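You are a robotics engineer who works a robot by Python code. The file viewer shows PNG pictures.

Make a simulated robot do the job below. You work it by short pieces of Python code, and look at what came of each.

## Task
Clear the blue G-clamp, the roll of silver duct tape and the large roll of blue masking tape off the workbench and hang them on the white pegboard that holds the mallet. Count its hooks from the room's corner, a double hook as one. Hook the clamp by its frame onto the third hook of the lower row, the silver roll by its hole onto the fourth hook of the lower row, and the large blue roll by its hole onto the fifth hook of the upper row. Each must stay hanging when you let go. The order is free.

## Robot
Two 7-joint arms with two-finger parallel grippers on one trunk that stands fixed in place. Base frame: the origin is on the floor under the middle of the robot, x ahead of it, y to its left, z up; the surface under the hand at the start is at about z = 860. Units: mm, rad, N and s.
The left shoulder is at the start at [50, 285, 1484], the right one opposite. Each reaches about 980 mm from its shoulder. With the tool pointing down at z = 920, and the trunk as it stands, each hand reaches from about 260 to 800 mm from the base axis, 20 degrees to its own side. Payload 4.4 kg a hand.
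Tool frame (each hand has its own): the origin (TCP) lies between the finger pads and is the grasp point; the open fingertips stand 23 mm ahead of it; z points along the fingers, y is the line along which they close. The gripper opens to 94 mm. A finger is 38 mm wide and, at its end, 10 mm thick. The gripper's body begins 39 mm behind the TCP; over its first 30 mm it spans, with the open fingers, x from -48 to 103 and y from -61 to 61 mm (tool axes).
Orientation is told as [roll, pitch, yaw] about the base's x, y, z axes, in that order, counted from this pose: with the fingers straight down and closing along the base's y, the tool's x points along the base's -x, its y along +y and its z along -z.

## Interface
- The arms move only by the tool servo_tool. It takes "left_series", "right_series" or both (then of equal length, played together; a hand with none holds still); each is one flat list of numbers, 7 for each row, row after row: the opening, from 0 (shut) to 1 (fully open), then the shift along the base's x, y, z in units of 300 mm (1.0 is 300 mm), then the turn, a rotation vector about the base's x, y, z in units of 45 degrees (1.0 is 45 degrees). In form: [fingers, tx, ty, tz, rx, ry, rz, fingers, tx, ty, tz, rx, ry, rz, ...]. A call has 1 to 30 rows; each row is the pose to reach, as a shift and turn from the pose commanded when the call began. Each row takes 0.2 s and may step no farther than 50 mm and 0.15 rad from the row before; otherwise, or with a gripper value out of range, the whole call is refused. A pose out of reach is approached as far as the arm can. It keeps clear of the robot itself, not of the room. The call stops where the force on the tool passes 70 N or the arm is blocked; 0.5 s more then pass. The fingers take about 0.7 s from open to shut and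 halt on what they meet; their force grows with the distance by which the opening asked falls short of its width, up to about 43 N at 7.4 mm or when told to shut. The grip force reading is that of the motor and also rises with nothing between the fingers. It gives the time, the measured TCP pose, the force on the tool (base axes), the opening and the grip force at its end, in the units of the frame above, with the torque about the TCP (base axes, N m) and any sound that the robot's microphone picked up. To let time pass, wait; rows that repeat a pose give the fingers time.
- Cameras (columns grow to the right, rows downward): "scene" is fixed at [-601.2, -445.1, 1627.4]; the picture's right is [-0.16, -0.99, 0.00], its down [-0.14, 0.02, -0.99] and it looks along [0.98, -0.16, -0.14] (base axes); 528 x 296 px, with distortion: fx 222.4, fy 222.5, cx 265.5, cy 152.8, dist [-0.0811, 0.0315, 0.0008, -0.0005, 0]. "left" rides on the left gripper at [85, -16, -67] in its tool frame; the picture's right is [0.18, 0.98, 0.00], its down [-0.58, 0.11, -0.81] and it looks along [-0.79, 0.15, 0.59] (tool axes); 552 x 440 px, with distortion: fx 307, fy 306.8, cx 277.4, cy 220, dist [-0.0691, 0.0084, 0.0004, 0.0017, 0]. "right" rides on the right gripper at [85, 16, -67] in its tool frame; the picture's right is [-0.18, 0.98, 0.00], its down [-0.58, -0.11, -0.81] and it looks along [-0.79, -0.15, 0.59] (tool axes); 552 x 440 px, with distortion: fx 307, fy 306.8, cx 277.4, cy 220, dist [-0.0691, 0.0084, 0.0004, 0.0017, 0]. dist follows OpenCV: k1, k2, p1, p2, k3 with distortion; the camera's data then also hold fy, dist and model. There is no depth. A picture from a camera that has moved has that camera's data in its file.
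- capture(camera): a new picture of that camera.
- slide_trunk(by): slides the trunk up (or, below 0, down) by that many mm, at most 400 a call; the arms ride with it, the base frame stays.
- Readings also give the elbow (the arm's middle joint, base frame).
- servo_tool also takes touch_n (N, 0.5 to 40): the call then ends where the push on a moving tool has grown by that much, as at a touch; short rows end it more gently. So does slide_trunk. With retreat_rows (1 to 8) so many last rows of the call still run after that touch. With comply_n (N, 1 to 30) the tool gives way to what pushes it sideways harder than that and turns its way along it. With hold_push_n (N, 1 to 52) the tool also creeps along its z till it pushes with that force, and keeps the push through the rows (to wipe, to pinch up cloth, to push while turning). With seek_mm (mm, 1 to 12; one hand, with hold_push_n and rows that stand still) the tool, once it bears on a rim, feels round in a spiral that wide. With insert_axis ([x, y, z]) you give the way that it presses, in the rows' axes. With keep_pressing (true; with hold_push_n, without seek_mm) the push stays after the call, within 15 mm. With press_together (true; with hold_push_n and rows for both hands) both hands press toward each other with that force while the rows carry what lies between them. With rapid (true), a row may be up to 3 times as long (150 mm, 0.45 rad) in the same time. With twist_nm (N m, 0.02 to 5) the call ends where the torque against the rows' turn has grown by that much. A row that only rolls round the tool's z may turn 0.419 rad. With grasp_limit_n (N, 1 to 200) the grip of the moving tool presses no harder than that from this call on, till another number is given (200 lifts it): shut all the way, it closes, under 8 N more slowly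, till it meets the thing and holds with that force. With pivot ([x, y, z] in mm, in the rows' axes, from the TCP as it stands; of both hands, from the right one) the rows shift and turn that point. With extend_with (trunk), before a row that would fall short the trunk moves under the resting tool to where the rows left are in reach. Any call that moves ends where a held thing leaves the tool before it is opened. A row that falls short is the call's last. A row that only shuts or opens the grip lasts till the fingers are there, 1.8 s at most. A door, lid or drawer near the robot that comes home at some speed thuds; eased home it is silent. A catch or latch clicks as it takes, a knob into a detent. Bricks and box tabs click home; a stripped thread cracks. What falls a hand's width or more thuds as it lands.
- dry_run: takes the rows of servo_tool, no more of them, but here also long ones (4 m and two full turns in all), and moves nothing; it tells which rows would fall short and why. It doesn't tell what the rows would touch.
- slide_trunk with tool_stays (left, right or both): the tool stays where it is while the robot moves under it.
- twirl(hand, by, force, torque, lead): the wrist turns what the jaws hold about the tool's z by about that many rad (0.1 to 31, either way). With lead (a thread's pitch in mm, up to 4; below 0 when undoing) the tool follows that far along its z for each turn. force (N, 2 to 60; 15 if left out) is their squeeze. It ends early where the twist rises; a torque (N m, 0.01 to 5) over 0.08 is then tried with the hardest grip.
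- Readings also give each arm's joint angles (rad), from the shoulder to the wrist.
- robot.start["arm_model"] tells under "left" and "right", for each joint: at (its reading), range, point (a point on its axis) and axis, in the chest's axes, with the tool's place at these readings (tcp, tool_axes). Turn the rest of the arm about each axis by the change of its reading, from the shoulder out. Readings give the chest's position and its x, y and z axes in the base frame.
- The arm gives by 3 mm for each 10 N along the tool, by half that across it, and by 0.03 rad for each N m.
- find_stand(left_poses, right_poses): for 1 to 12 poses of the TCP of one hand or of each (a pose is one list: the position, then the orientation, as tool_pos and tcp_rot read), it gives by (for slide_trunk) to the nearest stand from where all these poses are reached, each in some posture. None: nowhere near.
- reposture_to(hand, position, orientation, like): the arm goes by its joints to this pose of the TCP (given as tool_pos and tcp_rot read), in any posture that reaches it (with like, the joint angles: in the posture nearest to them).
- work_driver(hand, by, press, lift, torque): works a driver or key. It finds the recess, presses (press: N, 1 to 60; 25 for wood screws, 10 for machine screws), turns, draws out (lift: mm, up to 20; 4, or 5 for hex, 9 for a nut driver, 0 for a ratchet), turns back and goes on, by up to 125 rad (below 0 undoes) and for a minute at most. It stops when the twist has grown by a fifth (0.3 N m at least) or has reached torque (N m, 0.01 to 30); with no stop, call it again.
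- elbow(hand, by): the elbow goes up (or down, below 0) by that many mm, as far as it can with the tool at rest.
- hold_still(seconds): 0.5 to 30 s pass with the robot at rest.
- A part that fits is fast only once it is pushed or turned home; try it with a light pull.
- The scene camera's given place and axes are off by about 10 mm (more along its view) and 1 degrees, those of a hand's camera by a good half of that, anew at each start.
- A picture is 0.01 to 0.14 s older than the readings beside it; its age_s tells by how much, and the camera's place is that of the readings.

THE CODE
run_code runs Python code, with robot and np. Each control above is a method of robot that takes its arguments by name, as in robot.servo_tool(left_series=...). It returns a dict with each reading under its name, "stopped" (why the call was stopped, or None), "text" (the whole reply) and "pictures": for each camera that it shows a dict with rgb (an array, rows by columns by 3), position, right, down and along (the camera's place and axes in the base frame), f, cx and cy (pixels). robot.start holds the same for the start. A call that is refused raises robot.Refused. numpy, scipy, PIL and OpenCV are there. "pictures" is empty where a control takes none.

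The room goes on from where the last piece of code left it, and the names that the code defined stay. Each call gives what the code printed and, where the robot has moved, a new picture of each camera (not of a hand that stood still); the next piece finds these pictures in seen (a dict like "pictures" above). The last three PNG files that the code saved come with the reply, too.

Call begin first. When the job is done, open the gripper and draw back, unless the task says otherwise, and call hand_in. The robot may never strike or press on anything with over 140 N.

Request:
begin()

```text
The code runs in /workdir/runs/start0.
time: 0.0
left_tool_pos: [353.3, -20.5, 1898.5]
left_tcp_rot: [0.0, 0.001, 0.001]
left_contact_force: [0.4, -0.3, -0.5]
left_moment: [-0.05, 0.04, 0.0]
left_gripper_width: 94.0
left_finger_force: 0.0
left_joint angles: [2.772, 0.086, -1.773, 1.101, -0.422, 2.011, -1.977]
left_elbow: [205.9, 301.4, 1874.0]
right_tool_pos: [346.9, -537.2, 1866.3]
right_tcp_rot: [0.001, -0.001, 0.001]
right_contact_force: [-0.3, -0.8, -0.7]
right_moment: [-0.02, 0.0, -0.02]
right_gripper_width: 93.9
right_finger_force: 0.0
right_joint angles: [2.63, -0.264, 1.553, 1.335, 0.565, 2.011, 1.815]
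right_elbow: [252.2, -193.5, 1841.2]
trunk travel left (down, up): [-563.0, 0.0]
chest position: [0.7, -0.7, 1484.0]
chest axes: [[1.0, 0.0, 0.0], [0.0, 1.0, 0.0], [0.0, 0.0, 1.0]]
at 0 s; pictures: scene, right, left
```

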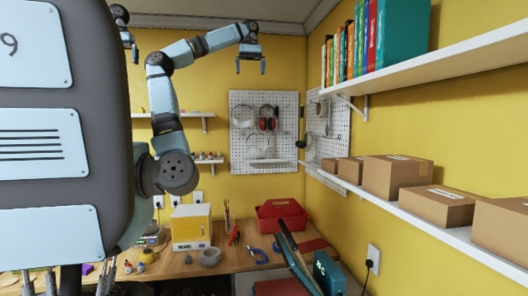

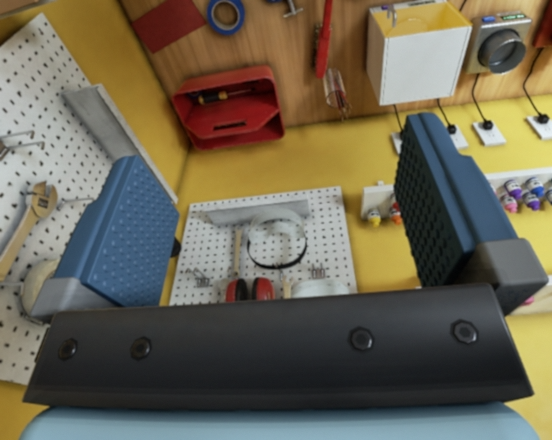

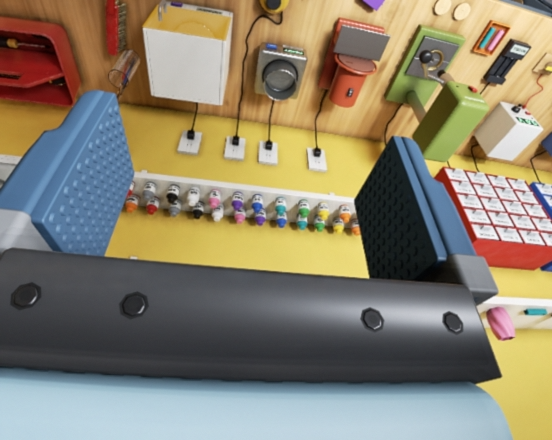

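```python
import numpy as np, cv2
from PIL import Image
print(robot.start.keys())
for k,v in robot.start['pictures'].items():
    print(k,{a:b for a,b in v.items() if a!='rgb'})
print(robot.start['arm_model'])
def save(p,name,s=3,crop=None,rot=False):
    im=p['rgb'] if isinstance(p,dict) else p
    if crop: im=im[crop[1]:crop[3],crop[0]:crop[2]]
    im=cv2.resize(im,None,fx=s,fy=s,interpolation=cv2.INTER_CUBIC)
    if rot: im=im[::-1,::-1]
    Image.fromarray(np.ascontiguousarray(im)).save(name)
P=robot.start['pictures']
save(P['scene'],'a.png',5,(130,60,400,296))
save(P['right'],'b.png',2.5,rot=True)
```

```text
dict_keys(['stopped', 'text', 'time', 'left_tool_pos', 'left_tcp_rot', 'left_contact_force', 'left_moment', 'left_gripper_width', 'left_finger_force', 'left_joint angles', 'left_elbow', 'right_tool_pos', 'right_tcp_rot', 'right_contact_force', 'right_moment', 'right_gripper_width', 'right_finger_force', 'right_joint angles', 'right_elbow', 'trunk travel left (down, up)', 'chest position', 'chest axes', 'pictures', 'arm_model'])
scene {'position': array([-601.2, -445.1, 1627.4]), 'right': array([-0.1596, -0.9872,  0.    ]), 'down': array([-0.138 ,  0.0223, -0.9902]), 'along': array([ 0.9775, -0.1581, -0.1398]), 'f': 222.4, 'cx': 265.5, 'cy': 152.8, 'fy': 222.5, 'dist': array([-0.0811,  0.0315,  0.0008, -0.0005,  0.    ]), 'model': 'radial', 'age_s': 0.079}
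right {'position': array([ 262.7, -519.9, 1933.4]), 'right': array([ 0.1831,  0.9831, -0.001 ]), 'down': array([ 0.5816, -0.1074,  0.8064]), 'along': array([ 0.7926, -0.1482, -0.5915]), 'f': 307.0, 'cx': 277.4, 'cy': 220.0, 'fy': 306.8, 'dist': array([-0.0691,  0.0084,  0.0004,  0.0017,  0.    ]), 'model': 'radial', 'age_s': 0.026}
left {'position': array([ 268.3,  -36.9, 1965.7]), 'right': array([-1.837e-01,  9.830e-01, -7.000e-04]), 'down': array([0.5807, 0.109 , 0.8067]), 'along': array([ 0.7931,  0.1478, -0.5909]), 'f': 307.0, 'cx': 277.4, 'cy': 220.0, 'fy': 306.8, 'dist': array([-0.0691,  0.0084,  0.0004,  0.0017,  0.    ]), 'model': 'radial', 'age_s': 0.039}
{'left': {'at': [2.77123, 0.08552, -1.77325, 1.10078, -0.42185, 2.00992, -1.97676], 'range': [[-1.15192, 2.96706], [-0.40143, 2.56563], [-2.56563, 2.56563], [0.03491, 2.51327], [-2.86234, 2.86234], [-2.00713, 2.00713], [-3.00197, 3.00197]], 'point': [[50.0, 209.4, 0.0], [50.0, 285.0, 0.0], [95.4, 295.7, 117.0], [205.8, 301.3, 390.2], [256.0, 205.3, 461.2], [353.2, -20.9, 576.9], [353.2, -20.9, 521.9]], 'axis': [[0.0, -1.0, 0.0], [-0.9322, 0.0, 0.3619], [-0.3606, -0.0854, -0.9288], [0.907, 0.2004, -0.3705], [-0.3574, 0.8315, -0.4253], [0.9187, 0.3949, 0.0], [-0.0001, 0.0001, 1.0]], 'slides': [False, False, False, False, False, False, False], 'tcp': [353.2, -20.9, 414.9], 'tool_axes': [[-1.0, 0.0, -0.0001], [0.0, 1.0, -0.0001], [0.0001, -0.0001, -1.0]]}, 'right': {'at': [2.63004, -0.26302, 1.55299, 1.33535, 0.56566, 2.00992, 1.81479], 'range': [[-1.15192, 2.96706], [-0.40143, 2.56563], [-2.56563, 2.56563], [0.03491, 2.51327], [-2.86234, 2.86234], [-2.00713, 2.00713], [-3.00197, 3.00197]], 'point': [[50.0, -209.4, 0.0], [50.0, -285.0, 0.0], [109.5, -252.3, 106.1], [250.7, -195.2, 358.4], [287.4, -298.0, 428.1], [347.0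, -536.9, 543.8], [346.9, -536.9, 488.8]], 'axis': [[0.0, -1.0, 0.0], [0.872, 0.0, -0.4895], [0.4726, 0.2599, 0.8421], [0.8742, -0.0172, -0.4853], [0.2189, -0.8782, 0.4253], [0.9704, 0.2417, -0.0003], [-0.0002, -0.0002, -1.0]], 'slides': [False, False, False, False, False, False, False], 'tcp': [346.9, -536.9, 381.8], 'tool_axes': [[-1.0, -0.0001, 0.0002], [-0.0001, 1.0, -0.0002], [-0.0002, -0.0002, -1.0]]}}
at 0 s; pictures: a.png, b.png
```

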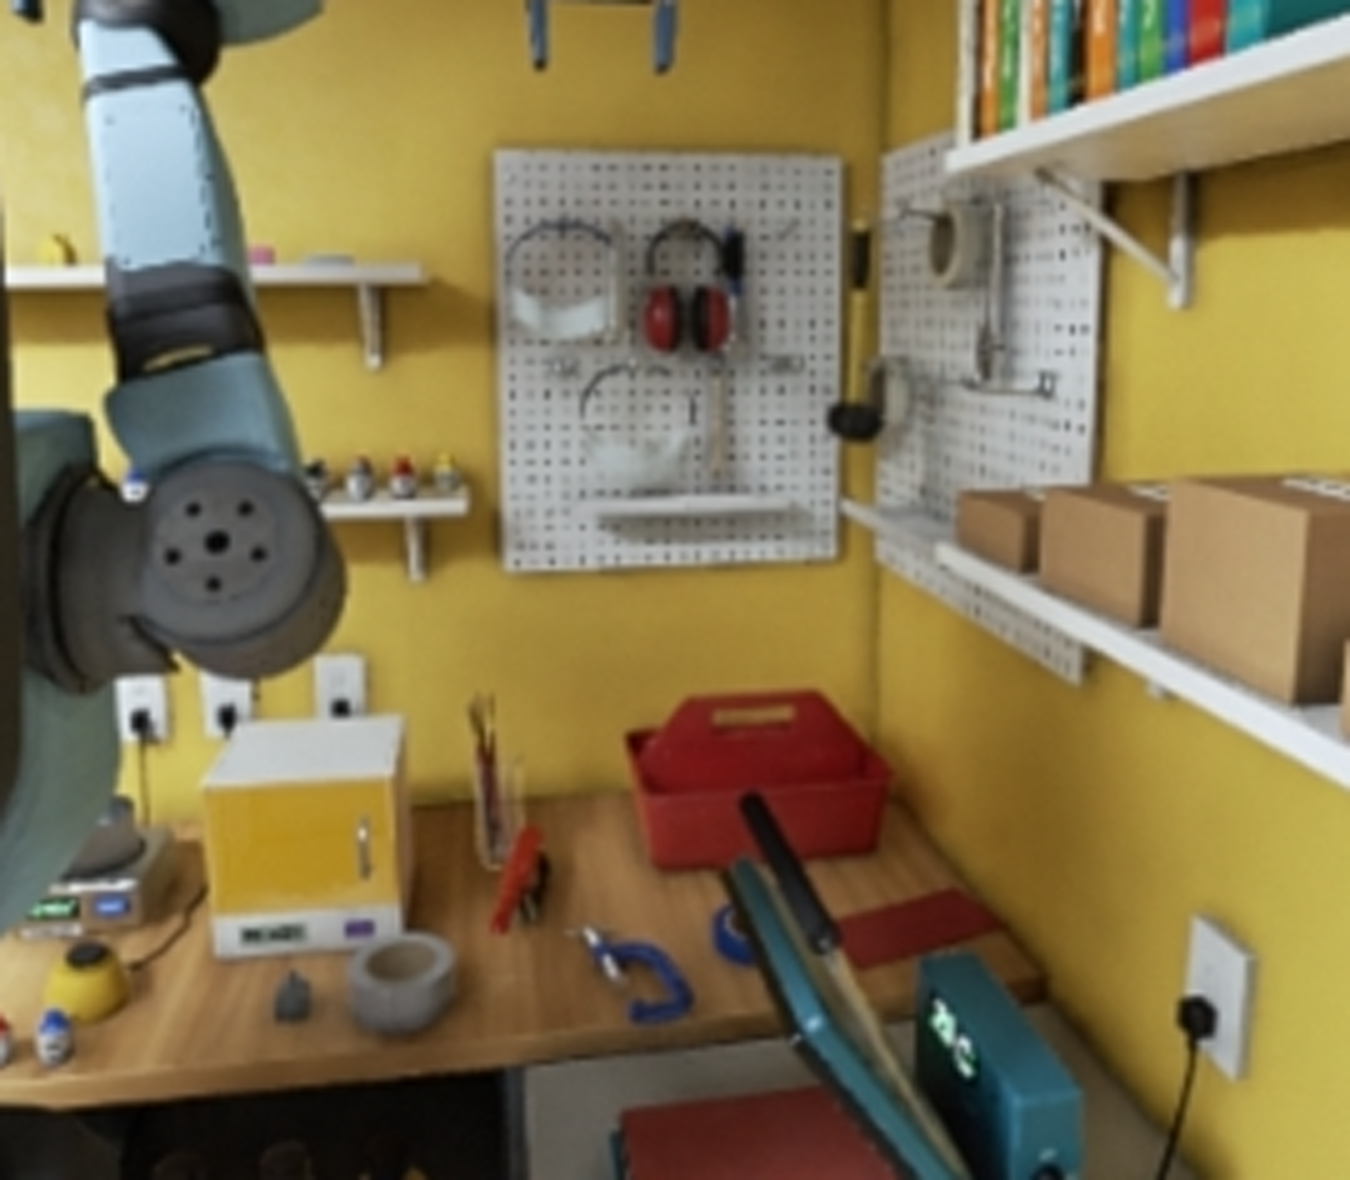

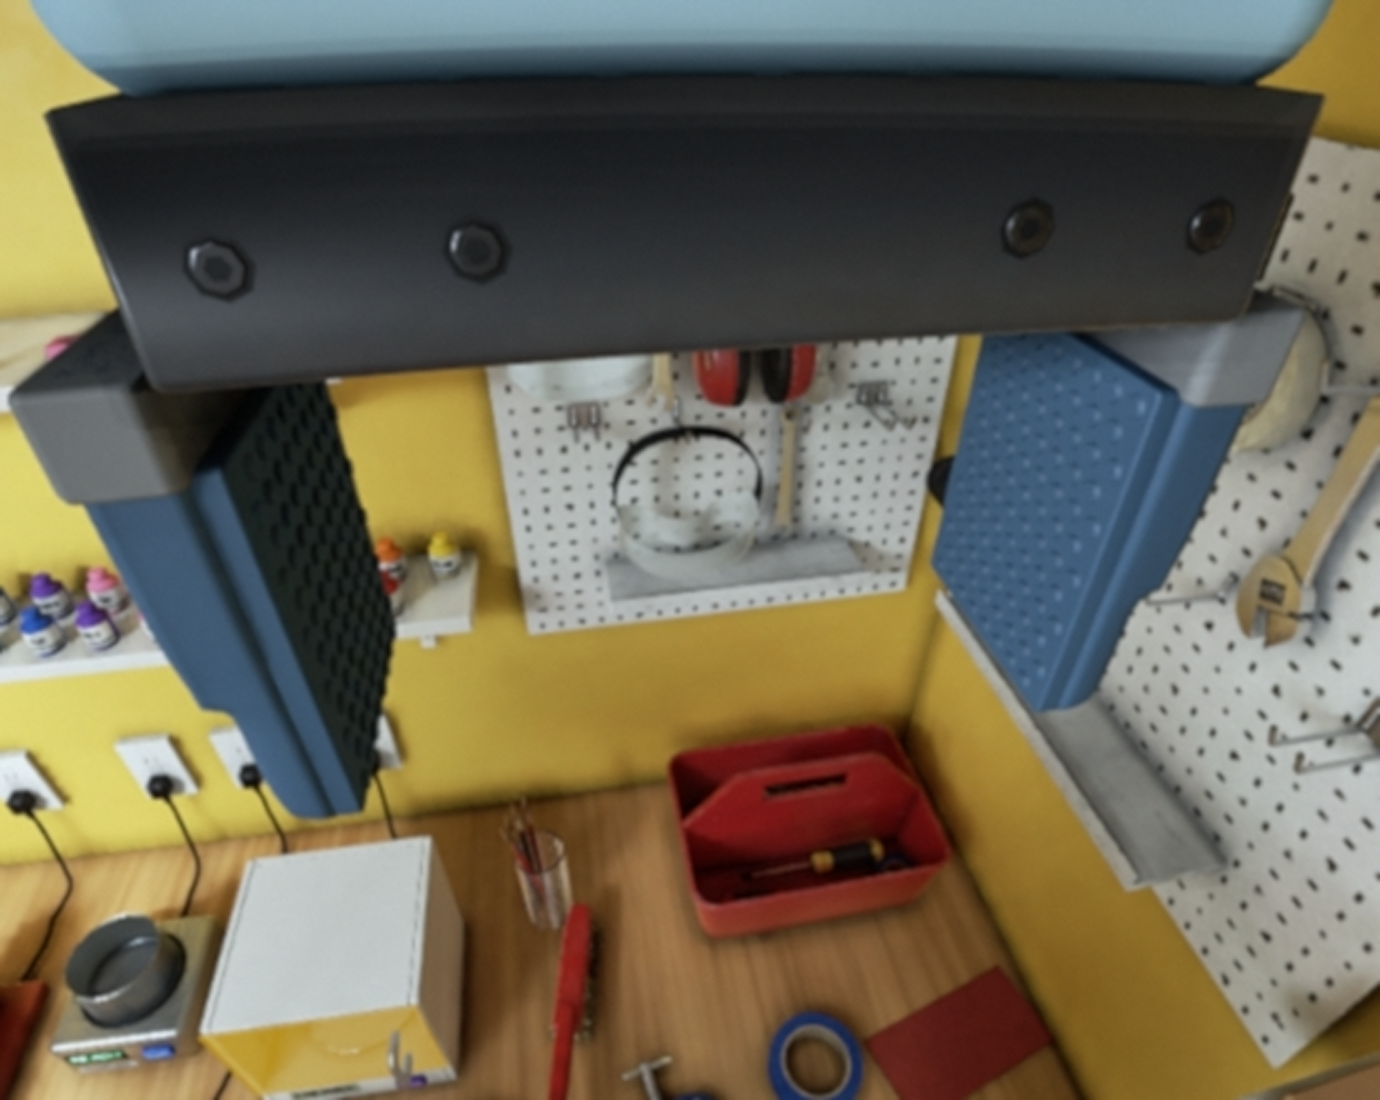

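```python
from scipy.spatial.transform import Rotation as Rot
np.set_printoptions(precision=1,suppress=True,linewidth=150)
R0=np.diag([-1.,1,-1])
def rpy2R(r): return Rot.from_euler('xyz',r).as_matrix()@R0
def R2rpy(R): return Rot.from_matrix(R@R0.T).as_euler('xyz')
def Kof(p): return np.array([[p['f'],0,p['cx']],[0,p['fy'],p['cy']],[0,0,1.]])
def Cof(p):
    M=np.array([p['right'],p['down'],p['along']]).T
    u,s,vt=np.linalg.svd(M); return u@vt
def ray(p,uv):
    x=cv2.undistortPointsIter(np.array([[uv]],float),Kof(p),np.array(p['dist'],float),None,None,(3,100,1e-9))[0,0]
    d=Cof(p)@np.array([x[0],x[1],1.]); return np.array(p['position'],float),d/np.linalg.norm(d)
def hit(p,uv,axis=2,val=860):
    o,d=ray(p,uv); return o+d*(val-o[axis])/d[axis]
def proj(p,X):
    X=np.atleast_2d(np.array(X,float)); c=(X-p['position'])@Cof(p)
    uv,_=cv2.projectPoints(c.reshape(-1,1,3),np.zeros(3),np.zeros(3),Kof(p),np.array(p['dist'],float))
    return uv[:,0]
def tri(obs):
    A=np.zeros((3,3));b=np.zeros(3);rs=[]
    for p,uv in obs:
        o,d=ray(p,uv);M=np.eye(3)-np.outer(d,d);A+=M;b+=M@o;rs.append((o,M))
    X=np.linalg.solve(A,b); return X,[round(float(np.linalg.norm(M@(X-o))),1) for o,M in rs]
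S=P['scene'];Rr=P['right']
def sc(x,y): return (130+x/5-.4,60+y/5-.4)
def rr(x,y): return (551-(x/2.5-.3),439-(y/2.5-.3))
for n,q in dict(corner=(880,795),silver=(400,1010),clamp=(650,980),blue=(745,935),edgeR=(1040,985),edgeL=(0,1085),back=(420,808)).items(): print(n,hit(S,sc(*q)))
for n,q in dict(corner=(905,745),blue=(815,1065),wall=(1080,1095),back=(440,818)).items(): print(n,hit(Rr,rr(*q)))
print('front pb BL',tri([(S,sc(503,572)),(Rr,rr(530,634))]))
print('front pb BR',tri([(S,sc(838,558)),(Rr,rr(906,589))]))
print('side pb near bottom',tri([(S,sc(1080,685)),(Rr,rr(1278,1066))]))
print('wrench head',tri([(S,sc(990,365)),(Rr,rr(1270,625))]))
print('dbl hook',tri([(S,sc(965,385)),(Rr,rr(1272,735))]))
```

```text
corner [  998.5 -1028.9   860. ]
silver [ 547.6 -316.3  860. ]
clamp [ 563.2 -598.9  860. ]
blue [ 638.4 -728.2  860. ]
edgeR [  474.5 -1040.6   860. ]
edgeL [472.9  74.9 860. ]
back [1066.4 -305.   860. ]
corner [ 1051.8 -1064.3   860. ]
blue [ 592.1 -749.5  860. ]
wall [  488.9 -1061.    860. ]
back [1048.6 -266.1  860. ]
front pb BL (array([1044.2, -449.6, 1237. ]), [6.4, 6.4])
front pb BR (array([1023.8, -968.2, 1249.2]), [11.5, 11.5])
side pb near bottom (array([  386.3, -1021.9,  1257.8]), [8.2, 8.2])
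wrench head (array([ 572.1, -996.5, 1572.9]), [9.8, 9.8])
dbl hook (array([ 495.9, -935.1, 1556.5]), [11.1, 11.1])
at 0 s; pictures: none, as the robot has not moved
```

```python
last=dict(robot.start)
def upd(r):
    global last
    for k,v in r.items():
        if k!='pictures': last[k]=v
    return r
def pose(h='right'): return np.array(last[h+'_tool_pos'],float),rpy2R(last[h+'_tcp_rot'])
def rep(h='right'):
    print('t',last['time'],'stop',last['stopped'],'pos',last[h+'_tool_pos'],'rpy',last[h+'_tcp_rot'],'F',last[h+'_contact_force'],'M',last[h+'_moment'],'w',last[h+'_gripper_width'],'gf',last[h+'_finger_force'])
    print('   q',last[h+'_joint angles'],'elbow',last[h+'_elbow'],'chest',last['chest position'])
grip={'left':1.0,'right':1.0}
def mkrows(h,wps,g,step=35,astep=0.11):
    p0,Ra=pose(h);rows=[];pp,Rp=p0,Ra
    for p,R in wps:
        p=np.array(p,float); R=Rp if R is None else R
        rv=Rot.from_matrix(R@Rp.T).as_rotvec()
        n=max(1,int(np.ceil(max(np.linalg.norm(p-pp)/step,np.linalg.norm(rv)/astep))))
        for i in range(1,n+1):
            pi=pp+(p-pp)*i/n;Ri=Rot.from_rotvec(rv*i/n).as_matrix()@Rp
            rows.append((pi,Ri))
        pp,Rp=p,R
    return rows
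def flat(h,rows,g):
    p0,Ra=pose(h);out=[]
    for p,R in rows: out+=[g]+list((p-p0)/300)+list(Rot.from_matrix(R@Ra.T).as_rotvec()/(np.pi/4))
    return [float(x) for x in out]
def move(p,R=None,h='right',g=None,step=35,astep=0.11,via=[],quiet=False,**kw):
    if g is not None: grip[h]=g
    rows=mkrows(h,list(via)+[(p,R)],grip[h],step,astep)
    while rows:
        r=upd(robot.servo_tool(**{h+'_series':flat(h,rows[:28],grip[h])},**kw));rows=rows[28:]
        if r['stopped']: print('STOP',r['stopped']);break
    extra=[l for l in r['text'].split('\n') if not l.startswith(('left_','right_','time','trunk travel','chest'))]
    if extra and not quiet: print(extra)
    if not quiet: rep(h)
    return r
def dry(p,R=None,h='right',via=[]):
    rows=mkrows(h,list(via)+[(p,R)],1,120,0.35)
    r=robot.dry_run(**{h+'_series':flat(h,rows,grip[h])}); print(r['text']); return r
def Rzx(z,x):
    z=np.array(z,float);z/=np.linalg.norm(z);x=np.array(x,float);x-=z*(x@z);x/=np.linalg.norm(x)
    return np.array([x,np.cross(z,x),z]).T
pics={}
def cap(n,cam='right'):
    r=robot.capture(camera=cam);pics[n]=r['pictures'][cam];return pics[n]
Rv=Rzx([0,-1,-1.1],[0,1,-1])
dry([600,-600,1680],Rv)
dry([600,-600,1680],Rzx([0,0,-1],[0,1,0]))
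```

```text
right hand would fall short: row 5 (row 5: joint 7 at its end (1 is at the shoulder); short by 61.0 mm and 0.332 rad; another posture of the arm reaches the last pose; with extend_with the robot looks for a place from which the rows are in reach)
right hand would fall short: row 4, 5 (row 4: joint 6, 7 at its end (1 is at the shoulder); short by 27.0 mm and 0.14 rad; another posture of the arm reaches the last pose; with extend_with the robot looks for a place from which the rows are in reach)
at 0 s; pictures: scene
```

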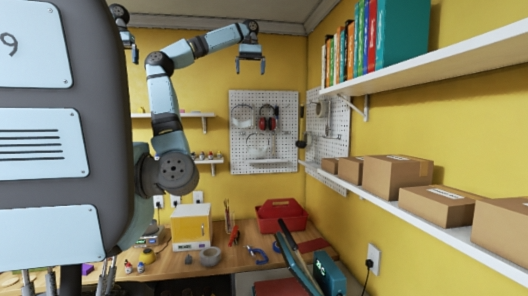

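```python
from scipy.optimize import least_squares
np.set_printoptions(precision=2,suppress=True,linewidth=150)
AM=robot.start['arm_model']
def fk(q,h='right',cz=None):
    m=AM[h];R=np.eye(3);t=np.zeros(3);pts=[]
    for i in range(7):
        a=np.array(m['axis'][i]);a/=np.linalg.norm(a);p=np.array(m['point'][i])
        pts.append(R@p+t)
        Ri=Rot.from_rotvec(a*(q[i]-m['at'][i])).as_matrix()
        t=R@(p-Ri@p)+t;R=R@Ri
    c=np.array(last['chest position'],float)
    if cz is not None: c[2]=cz
    return R@np.array(m['tcp'])+t+c,R@np.array(m['tool_axes']).T,np.array(pts)+c
def ik(p,R,q0,h='right',cz=None,w=0.5):
    rg=np.array(AM[h]['range']);q0=np.clip(q0,rg[:,0]+.021,rg[:,1]-.021)
    def f(q):
        a,B,_=fk(q,h,cz);return np.r_[a-p,300*Rot.from_matrix(B@R.T).as_rotvec(),w*(q-q0)]
    s=least_squares(f,q0,bounds=(rg[:,0]+.02,rg[:,1]-.02),max_nfev=60)
    return s.x,np.linalg.norm(s.fun[:6])
def iks(p,R,h='right',cz=None,n=14,seed=0):
    rg=np.array(AM[h]['range']);rs=np.random.RandomState(seed);out=[]
    for i in range(n):
        q,e=ik(np.array(p,float),R,rs.uniform(rg[:,0],rg[:,1]),h,cz)
        if e<2: out.append((np.min(np.minimum(q-rg[:,0],rg[:,1]-q)),q,fk(q,h,cz)[2][3]))
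    out.sort(key=lambda o:-o[0])
    for o in out[:6]: print('  marg %.2f'%o[0],o[1],'elb',o[2].round())
    return out
print(fk(last['right_joint angles'])[:2])
print('view');iks([600,-600,1680],Rv)
for nm,x in dict(xdown=[0,0,-1],xup=[0,0,1],xfwd=[1,0,0],xback=[-1,0,0]).items():
    print('hang',nm);iks([560,-930,1560],Rzx([0,-1,0],x))
print('pick');_=iks([600,-740,890],Rzx([0,0,-1],[-1,0,0]),cz=1400)
```

```text
(array([ 347.66, -536.96, 1866.11]), array([[-1., -0., -0.],
       [-0.,  1., -0.],
       [ 0., -0., -1.]]))
view
  marg 0.24 [ 1.64 -0.17  0.82  1.35 -1.72 -1.63  0.29] elb [ 465. -231. 1526.]
  marg 0.19 [ 2.49 -0.21  2.22  1.35  0.03  1.02 -2.18] elb [ 311. -214. 1806.]
  marg 0.16 [ 1.66 -0.18  0.86  1.35  1.38  1.6  -2.84] elb [ 463. -224. 1535.]
  marg 0.08 [ 1.47  0.06  0.44  1.35 -1.36 -1.93  0.3 ] elb [ 469. -320. 1462.]
  marg 0.08 [ 1.47  0.06  0.44  1.35 -1.36 -1.93  0.3 ] elb [ 469. -321. 1462.]
  marg 0.07 [ 1.47  0.07  0.42  1.35 -1.35 -1.94  0.31] elb [ 469. -325. 1460.]
hang xdown
  marg 1.00 [ 1.    0.6   0.48  1.17 -1.1  -0.96  0.66] elb [ 348. -531. 1316.]
  marg 0.96 [ 1.04  0.56  0.55  1.17 -1.16 -0.91  0.63] elb [ 361. -516. 1320.]
  marg 0.94 [ 0.94  0.71  0.33  1.17 -0.95 -1.07  0.74] elb [ 316. -565. 1316.]
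  marg 0.94 [ 1.05  0.54  0.58  1.17 -1.19 -0.89  0.62] elb [ 368. -509. 1322.]
  marg 0.74 [ 1.25  0.34  0.92  1.17 -1.54 -0.61  0.54] elb [ 426. -440. 1373.]
  marg 0.59 [ 1.67  1.32 -1.5   1.17 -0.02 -1.42  1.41] elb [ 173. -688. 1497.]
hang xup
  marg 0.78 [1.2  0.38 0.84 1.17 1.68 0.67 0.54] elb [ 415. -454. 1358.]
  marg 0.68 [ 0.9   0.83  0.18  1.17 -0.81 -1.16 -2.32] elb [ 285. -597. 1325.]
  marg 0.68 [ 0.91  1.08 -0.22  1.17 -0.5  -1.32 -2.1 ] elb [ 224. -653. 1375.]
  marg 0.66 [1.38 0.26 1.11 1.17 1.35 0.46 0.57] elb [ 446. -412. 1417.]
  marg 0.66 [ 0.94  1.12 -0.33  1.17 -0.43 -1.35 -2.05] elb [ 214. -661. 1389.]
  marg 0.59 [ 1.34  1.3  -1.05  1.17 -0.14 -1.41 -1.82] elb [ 180. -685. 1464.]
hang xfwd
  marg 0.82 [ 1.15  0.42  0.76  1.17  1.77  0.74 -1.01] elb [ 402. -470. 1344.]
  marg 0.82 [ 1.06  0.53  0.59  1.17 -1.2  -0.88  2.18] elb [ 370. -507. 1323.]
  marg 0.78 [ 1.01  0.59  0.5   1.17 -1.11 -0.95  2.22] elb [ 351. -528. 1317.]
  marg 0.69 [ 1.33  0.29  1.04  1.17  1.44  0.51 -1.03] elb [ 440. -421. 1401.]
  marg 0.61 [ 1.53  0.21  1.31  1.17  0.95  0.31 -0.83] elb [ 458. -391. 1472.]
  marg 0.59 [ 1.78  0.19  1.66  1.17 -0.39  0.23  0.15] elb [ 451. -383. 1569.]
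hang xback
  marg 1.02 [ 1.    0.62  0.46  1.17 -1.08 -0.98 -0.9 ] elb [ 344. -536. 1316.]
  marg 0.90 [ 0.93  0.76  0.27  1.17 -0.9  -1.11 -0.8 ] elb [ 303. -578. 1318.]
  marg 0.83 [ 0.9   0.85  0.15  1.17 -0.79 -1.18 -0.73] elb [ 278. -603. 1328.]
  marg 0.75 [ 1.24  0.35  0.9   1.17 -1.52 -0.63 -1.03] elb [ 423. -443. 1369.]
  marg 0.65 [ 0.96  1.14 -0.37  1.17 -0.41 -1.36 -0.46] elb [ 210. -665. 1395.]
  marg 0.61 [ 1.11  1.24 -0.7   1.17 -0.26 -1.39 -0.35] elb [ 191. -679. 1432.]
pick
  marg 0.58 [ 1.02  0.31  1.6   0.62 -1.13 -1.24 -1.01] elb [ 385. -432. 1192.]
  marg 0.58 [ 0.8   0.37  0.98  0.62 -0.48 -1.39 -0.85] elb [ 336. -452. 1140.]
  marg 0.58 [ 0.75  0.84 -0.8   0.62  1.19 -1.22 -0.36] elb [ 258. -590. 1198.]
  marg 0.58 [ 0.89  0.9  -1.24  0.62  1.52 -1.11 -0.34] elb [ 269. -603. 1231.]
  marg 0.56 [ 1.16  0.34  2.    0.62 -1.57 -1.09 -1.05] elb [ 405. -443. 1236.]
  marg 0.55 [1.16 0.34 2.01 0.62 1.57 1.09 2.1 ] elb [ 405. -443. 1237.]
at 0 s; pictures: none, as the robot has not moved
```

```python
def repost(p,R,like,h='right'):
    r=upd(robot.reposture_to(hand=h,position=[float(x) for x in p],orientation=[float(x) for x in R2rpy(R)],like=[float(x) for x in like]));rep(h);return r
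Rv=Rzx([0,-1,-0.8],[0,1,-1])
q,e=ik(np.array([620,-580,1700.]),Rv,np.array([1.64,-0.17,0.82,1.35,-1.72,-1.63,0.29]));print(q,e)
repost([620,-580,1700],Rv,q)
p=cap('v1');save(p,'a.png',2.5,rot=True)
```

```text
[ 1.61 -0.19  0.74  1.32 -1.75 -1.56  0.35] 0.00010237449523050223
Traceback (most recent call last):
  File "code5", line 6, in <module>
    repost([620,-580,1700],Rv,q)
    ~~~~~~^^^^^^^^^^^^^^^^^^^^^^
  File "code5", line 3, in repost
    r=upd(robot.reposture_to(hand=h,position=[float(x) for x in p],orientation=[float(x) for x in R2rpy(R)],like=[float(x) for x in like]));rep(h);return r
          ~~~~~~~~~~~~~~~~~~^^^^^^^^^^^^^^^^^^^^^^^^^^^^^^^^^^^^^^^^^^^^^^^^^^^^^^^^^^^^^^^^^^^^^^^^^^^^^^^^^^^^^^^^^^^^^^^^^^^^^^^^^^^^^^
Refused: it found no way there; nothing moved
at 0 s; pictures: scene
```

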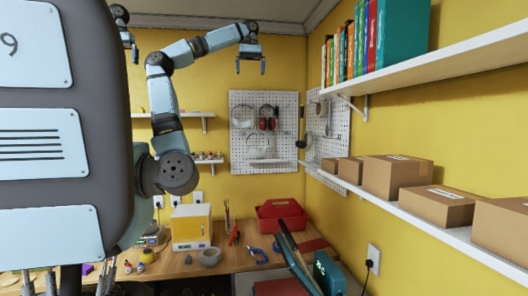

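```python
def jpath(q1,h='right',n=10,show=True):
    q0=np.array(last[h+'_joint angles']);w=[]
    for i in range(1,n+1):
        a,B,pts=fk(q0+(q1-q0)*i/n,h);w.append((a,B))
        if show: print(a.round(),'z',B[:,2],'x',B[:,0],'elb',pts[3].round())
    return w
Rv=Rzx([0.6,-0.75,0],[1,1,0])
q,e=ik(np.array([620,-620,1650.]),Rv,np.array([1.5,0.1,1.2,1.3,0.8,0.8,0.0]));print(q,e)
w=jpath(q)
r=dry(w[-1][0],w[-1][1],via=w[:-1])
r=dry([620,-620,1650],Rv)
```

```text
[ 1.17 -0.09  0.62  1.81  2.45  1.   -1.88] 0.008419126459920816
[ 392. -564. 1824.] z [ 0.07 -0.06 -1.  ] x [-0.94 -0.33 -0.05] elb [ 301. -203. 1812.]
[ 429. -591. 1785.] z [ 0.14 -0.15 -0.98] x [-0.79 -0.61 -0.02] elb [ 346. -210. 1774.]
[ 460. -617. 1750.] z [ 0.2  -0.26 -0.94] x [-0.56 -0.82  0.11] elb [ 385. -216. 1730.]
[ 486. -640. 1722.] z [ 0.25 -0.39 -0.89] x [-0.29 -0.9   0.31] elb [ 417. -223. 1680.]
[ 508. -660. 1701.] z [ 0.3  -0.53 -0.79] x [ 0.   -0.83  0.55] elb [ 442. -229. 1627.]
[ 529. -672. 1686.] z [ 0.35 -0.65 -0.67] x [ 0.29 -0.6   0.74] elb [ 459. -236. 1570.]
[ 550. -677. 1676.] z [ 0.4  -0.75 -0.52] x [ 0.55 -0.26  0.8 ] elb [ 468. -242. 1511.]
[ 572. -670. 1669.] z [ 0.46 -0.82 -0.35] x [0.73 0.12 0.68] elb [ 468. -248. 1451.]
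[ 596. -651. 1662.] z [ 0.54 -0.83 -0.17] x [0.81 0.45 0.39] elb [ 460. -254. 1391.]
[ 620. -620. 1650.] z [ 0.62 -0.78 -0.  ] x [ 0.78  0.62 -0.  ] elb [ 443. -260. 1334.]
right hand would fall short: row 17, 18 (row 17: the arm would meet the robot's body; short by 23.0 mm and 0.244 rad; another posture of the arm reaches the last pose; with extend_with the robot looks for a place from which the rows are in reach)
right hand would fall short: row 7, 8 (row 7: the arm would meet the robot's body; short by 7.0 mm and 0.052 rad; another posture of the arm reaches the last pose; with extend_with the robot looks for a place from which the rows are in reach)
at 0 s; pictures: scene
```

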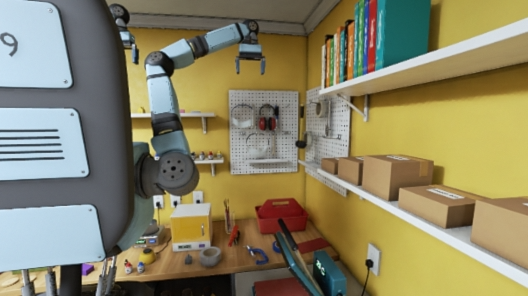

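```python
Rh=Rzx([0,-1,0],[0,0,1])
Rv=Rzx([0,-1,0.4],[0,0,1])
r=dry([620,-720,1720],Rv,via=[([560,-680,1760],Rzx([0,-0.6,-0.8],[0,-1,0.3]))])
r=dry([620,-720,1720],Rv)
```

```text
every row is in reach
every row is in reach
at 0 s; pictures: scene
```

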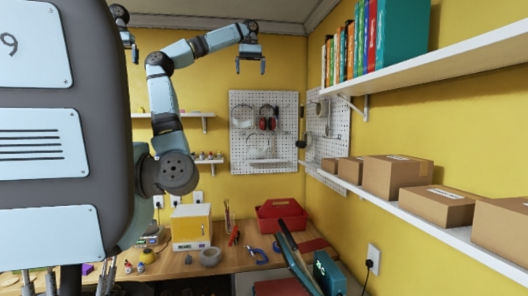

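```python
move([620,-720,1720],Rv)
p=cap('v1');save(p,'a.png',2.5)
```

```text
["right joints allow a turn about the tool's z of: [2.269, -5.236]"]
t 5.0 stop None pos [620.3, -719.2, 1719.5] rpy [-3.141, 1.192, -1.569] F [0.2, 0.7, 0.2] M [-0.01, -0.02, 0.01] w 93.9 gf 0.1
   q [1.644, -0.183, 1.239, 1.368, -0.154, 0.347, 1.587] elbow [465.3, -226.2, 1521.5] chest [-1.2, 0.0, 1486.1]
at 5 s; pictures: scene, right, a.png
```

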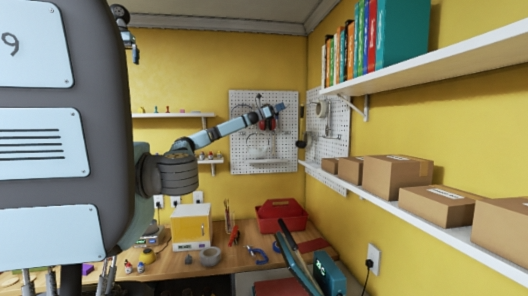

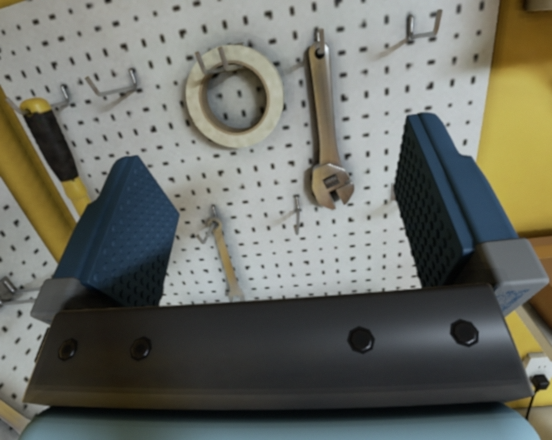

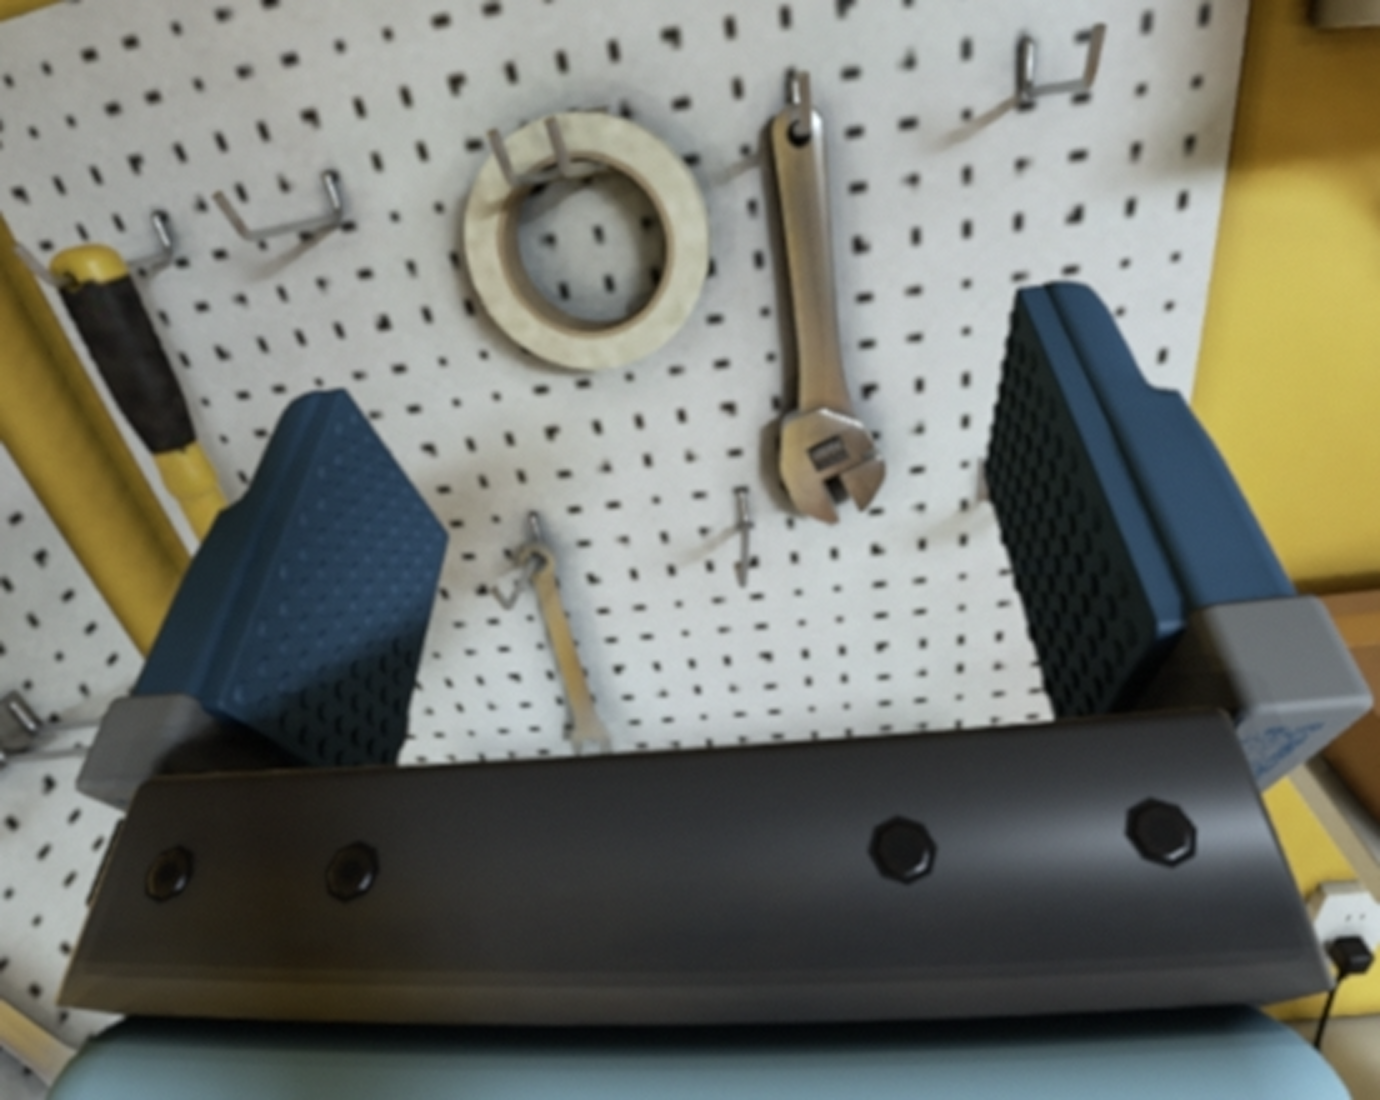

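```python
move([700,-730,1540],Rv)
p=cap('v2');save(p,'a.png',2.5,(0,0,552,300))
move([520,-770,1540],Rv)
p=cap('v3');save(p,'b.png',2.5,(0,0,552,300))
```

```text
["right joints allow a turn about the tool's z of: [1.745, -5.236]"]
t 6.8 stop None pos [701.3, -731.6, 1541.8] rpy [-3.138, 1.19, -1.567] F [0.7, 1.3, -0.2] M [0.01, -0.01, 0.0] w 93.9 gf 0.0
   q [1.388, -0.093, 1.255, 1.127, -0.108, 0.602, 1.808] elbow [463.7, -268.4, 1412.3] chest [0.9, -0.3, 1481.3]
["right joints allow a turn about the tool's z of: [2.269, -5.934]"]
t 8.5 stop None pos [518.6, -768.0, 1538.7] rpy [-3.138, 1.189, -1.566] F [0.1, 0.0, -0.1] M [0.02, -0.01, 0.02] w 93.9 gf 0.1
   q [1.236, -0.141, 1.206, 1.689, -0.047, 0.134, 1.883] elbow [446.0, -242.2, 1352.4] chest [-1.6, -1.2, 1484.8]
at 8 s; pictures: scene, right, a.png, b.png
```

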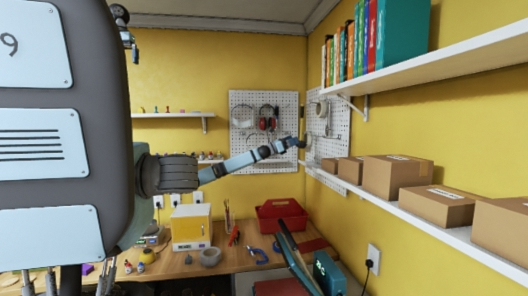

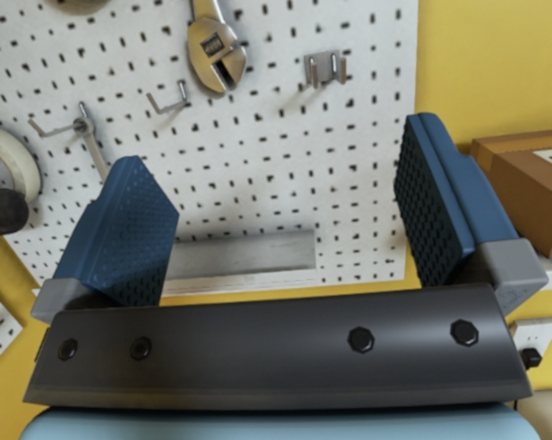

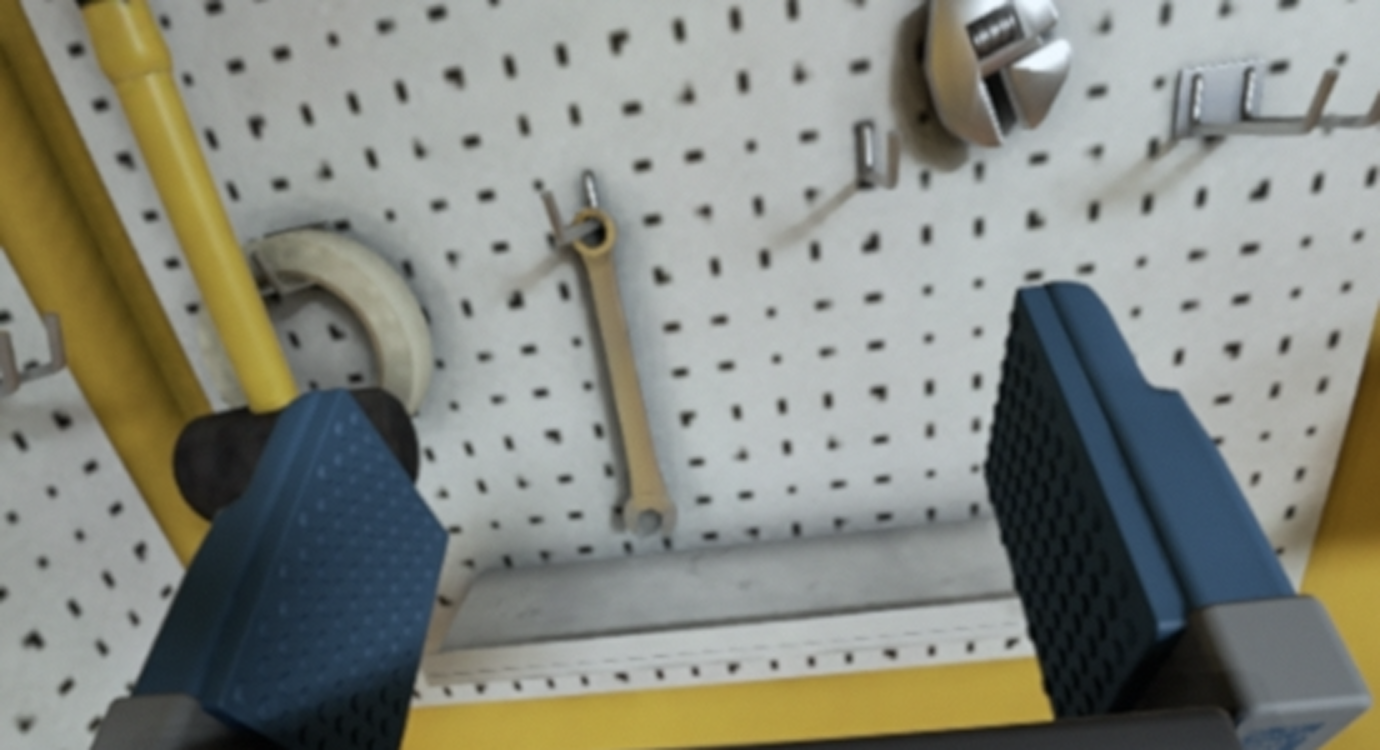

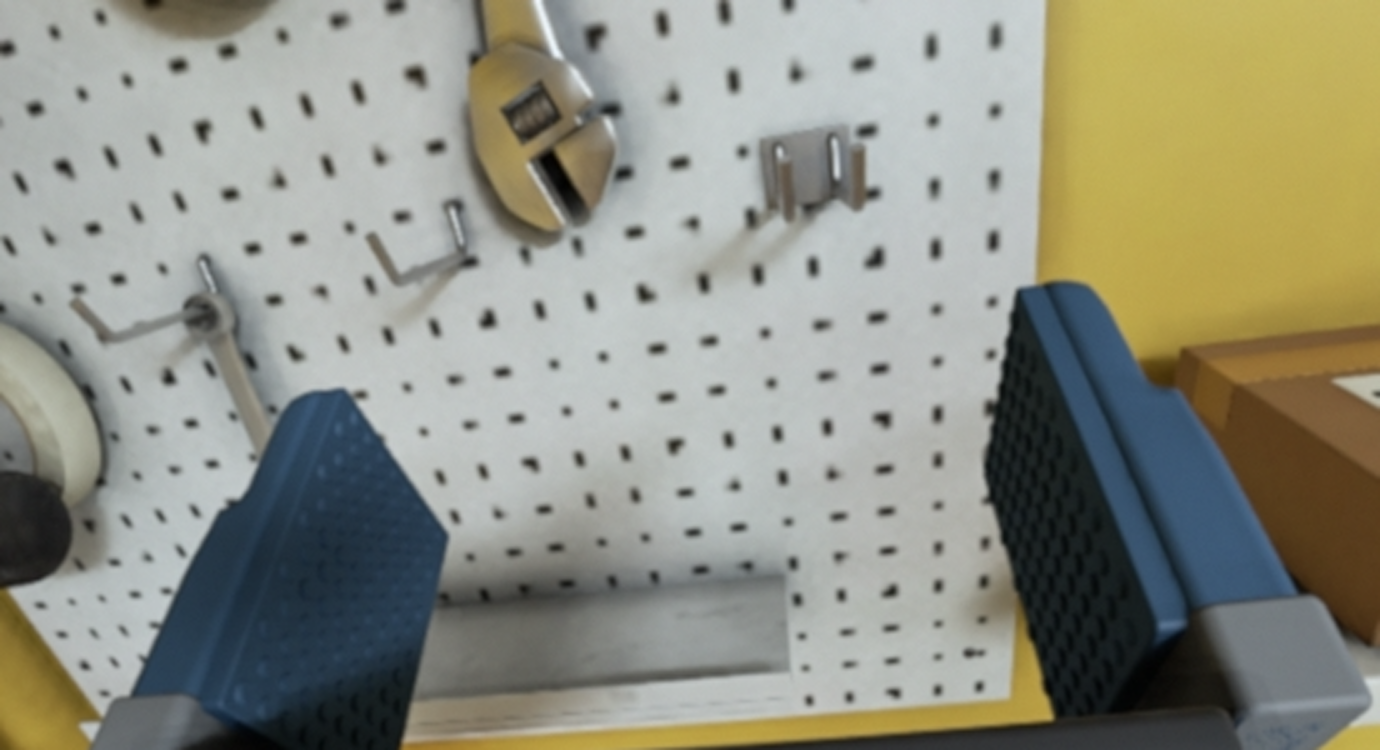

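```python
def u(x,y,s=2.5,x0=0,y0=0): return (x0+(x+.5)/s-.5,y0+(y+.5)/s-.5)
v1,v2,v3=pics['v1'],pics['v2'],pics['v3']
print('L3 tip',tri([(v2,u(893,134)),(v3,u(372,236))]))
print('L3 bend',tri([(v1,u(742,581)),(v2,u(891,184)),(v3,u(399,280))]))
print('L3 root',tri([(v1,u(744,524)),(v2,u(868,180)),(v3,u(463,256))]))
print('L3 top',tri([(v1,u(741,491)),(v2,u(865,124)),(v3,u(451,204))]))
print('L4a tip',tri([(v2,u(1332,72)),(v3,u(785,160))]))
print('L4a bend',tri([(v2,u(1309,128)),(v3,u(789,217))]))
print('L4a root',tri([(v2,u(1197,128)),(v3,u(783,202))]))
print('L4b root',tri([(v2,u(1248,121)),(v3,u(838,192))]))
print('wrench tip',tri([(v1,u(833,519)),(v2,u(999,144)),(v3,u(560,230))]))
print('box corner',tri([(S,sc(958,493)),(v3,u(1183,349))]))
print('upper shelf',tri([(S,sc(1040,172)),(v1,u(1320,22))]))
print('shelf low front corner', hit(S,sc(938,548),0,330),hit(S,sc(948,158),0,330))
move([540,-790,1720],Rv)
p=cap('v4');save(p,'a.png',2.5,(0,0,552,300))
```

```text
L3 tip (array([ 637.72, -938.66, 1570.26]), [0.3, 0.3])
L3 bend (array([ 639.2 , -950.6 , 1553.03]), [1.8, 1.9, 0.2])
L3 root (array([  639.64, -1018.14,  1547.7 ]), [2.0, 2.3, 0.4])
L3 top (array([  638.65, -1019.  ,  1569.9 ]), [1.5, 1.3, 0.1])
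L4a tip (array([ 497.26, -928.58, 1570.24]), [0.1, 0.1])
L4a bend (array([ 497.82, -934.73, 1553.02]), [0.0, 0.0])
L4a root (array([  498.27, -1010.9 ,  1547.98]), [0.4, 0.4])
L4b root (array([  475.9 , -1012.78,  1547.94]), [0.3, 0.3])
wrench tip (array([ 588.  , -998.16, 1554.98]), [2.7, 2.5, 1.5])
box corner (array([ 389.72, -886.29, 1480.18]), [28.6, 28.6])
upper shelf (array([ 402.36, -955.11, 1761.32]), [2.6, 2.6])
shelf low front corner [ 330.   -832.66 1414.04] [ 330.   -831.5  1758.52]
["right joints allow a turn about the tool's z of: [2.443, -5.585]"]
t 10.1 stop None pos [539.8, -790.9, 1718.8] rpy [-3.137, 1.19, -1.57] F [-0.2, 0.9, 0.3] M [0.01, -0.01, 0.01] w 93.9 gf 0.2
   q [1.628, -0.075, 1.216, 1.492, -0.197, 0.131, 1.686] elbow [470.4, -272.4, 1519.2] chest [-1.2, 0.7, 1487.4]
at 10 s; pictures: scene, right, a.png
```

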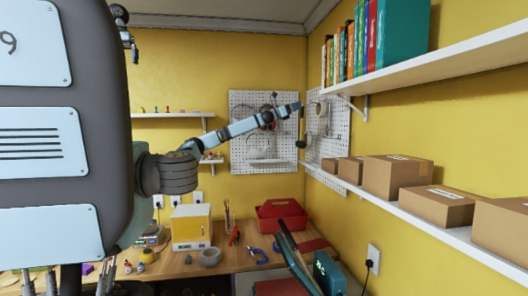

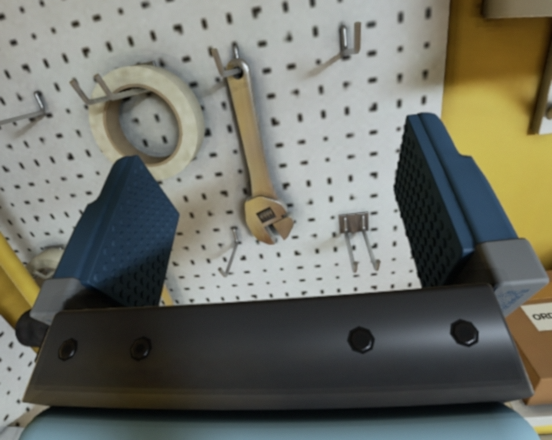

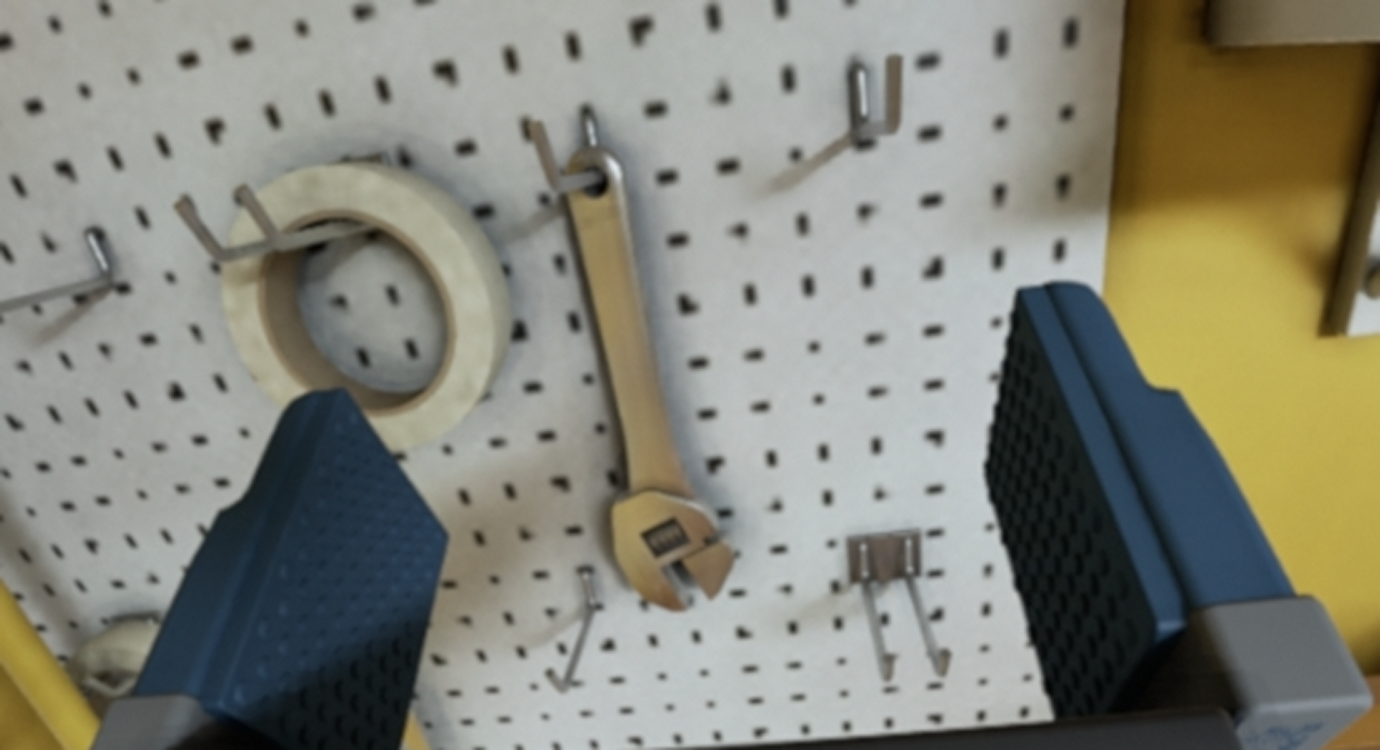

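```python
v4=pics['v4']
print('U5 tip',tri([(v1,u(1100,27)),(v4,u(894,59))]))
print('U5 bend',tri([(v1,u(1089,82)),(v4,u(893,127))]))
print('U5 root',tri([(v1,u(1026,93)),(v4,u(862,131))]))
print('U5 top',tri([(v1,u(1027,40)),(v4,u(858,65))]))
print('shelf back corner',hit(v4,u(1211,44),1,-1045),'bracket',hit(v4,u(1335,335),1,-1045), 'board edge',hit(v4,u(1115,150),1,-1022))
Ra=Rzx([0.25,-1,0.0],[1,0,0.15])
r=dry([640,-810,1650],Ra)
Rb=Rzx([-0.1,-1,0.0],[-1,0,0.3])
r=dry([540,-800,1620],Rb)
```

```text
U5 tip (array([ 485.2 , -941.17, 1772.99]), [0.5, 0.5])
U5 bend (array([ 485.2 , -949.03, 1755.64]), [0.3, 0.3])
U5 root (array([  485.58, -1022.89,  1750.7 ]), [0.2, 0.2])
U5 top (array([  485.39, -1023.18,  1772.35]), [0.9, 0.9])
shelf back corner [  349.11 -1045.    1761.05] bracket [  277.09 -1045.    1636.89] board edge [  392.05 -1022.    1730.65]
every row is in reach
every row is in reach
at 10 s; pictures: scene
```

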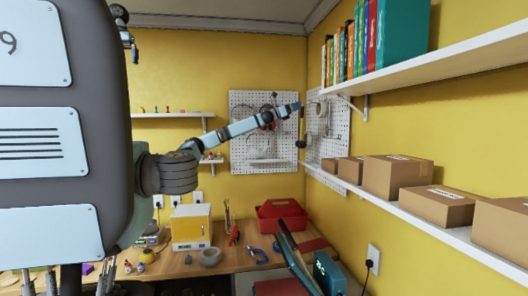

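```python
move([640,-810,1650],Ra)
p=cap('v5');save(p,'a.png',2.5,(0,0,552,320))
move([500,-780,1620],Rb,via=[([600,-780,1640],Rh)])
p=cap('v6');save(p,'b.png',2.5,(0,0,552,320))
```

```text
["right joints allow a turn about the tool's z of: [4.189, -3.84]"]
t 13.2 stop None pos [640.4, -809.0, 1651.8] rpy [1.568, 0.152, -2.9] F [0.4, -1.0, -1.4] M [-0.01, 0.02, 0.02] w 93.9 gf 0.2
   q [2.079, -0.019, 1.885, 1.272, -1.084, 0.213, 0.672] elbow [420.6, -296.7, 1686.0] chest [-1.4, 0.2, 1484.3]
["right joints allow a turn about the tool's z of: [1.396, -6.283]"]
t 18.9 stop None pos [499.0, -781.4, 1619.2] rpy [-1.57, 0.292, -0.107] F [-0.3, -0.7, -0.3] M [-0.01, 0.0, 0.0] w 93.9 gf 0.0
   q [1.805, -0.187, 1.513, 1.634, 0.14, 0.227, 2.463] elbow [451.5, -228.0, 1582.8] chest [0.1, -1.2, 1483.4]
at 19 s; pictures: scene, right, a.png, b.png
```

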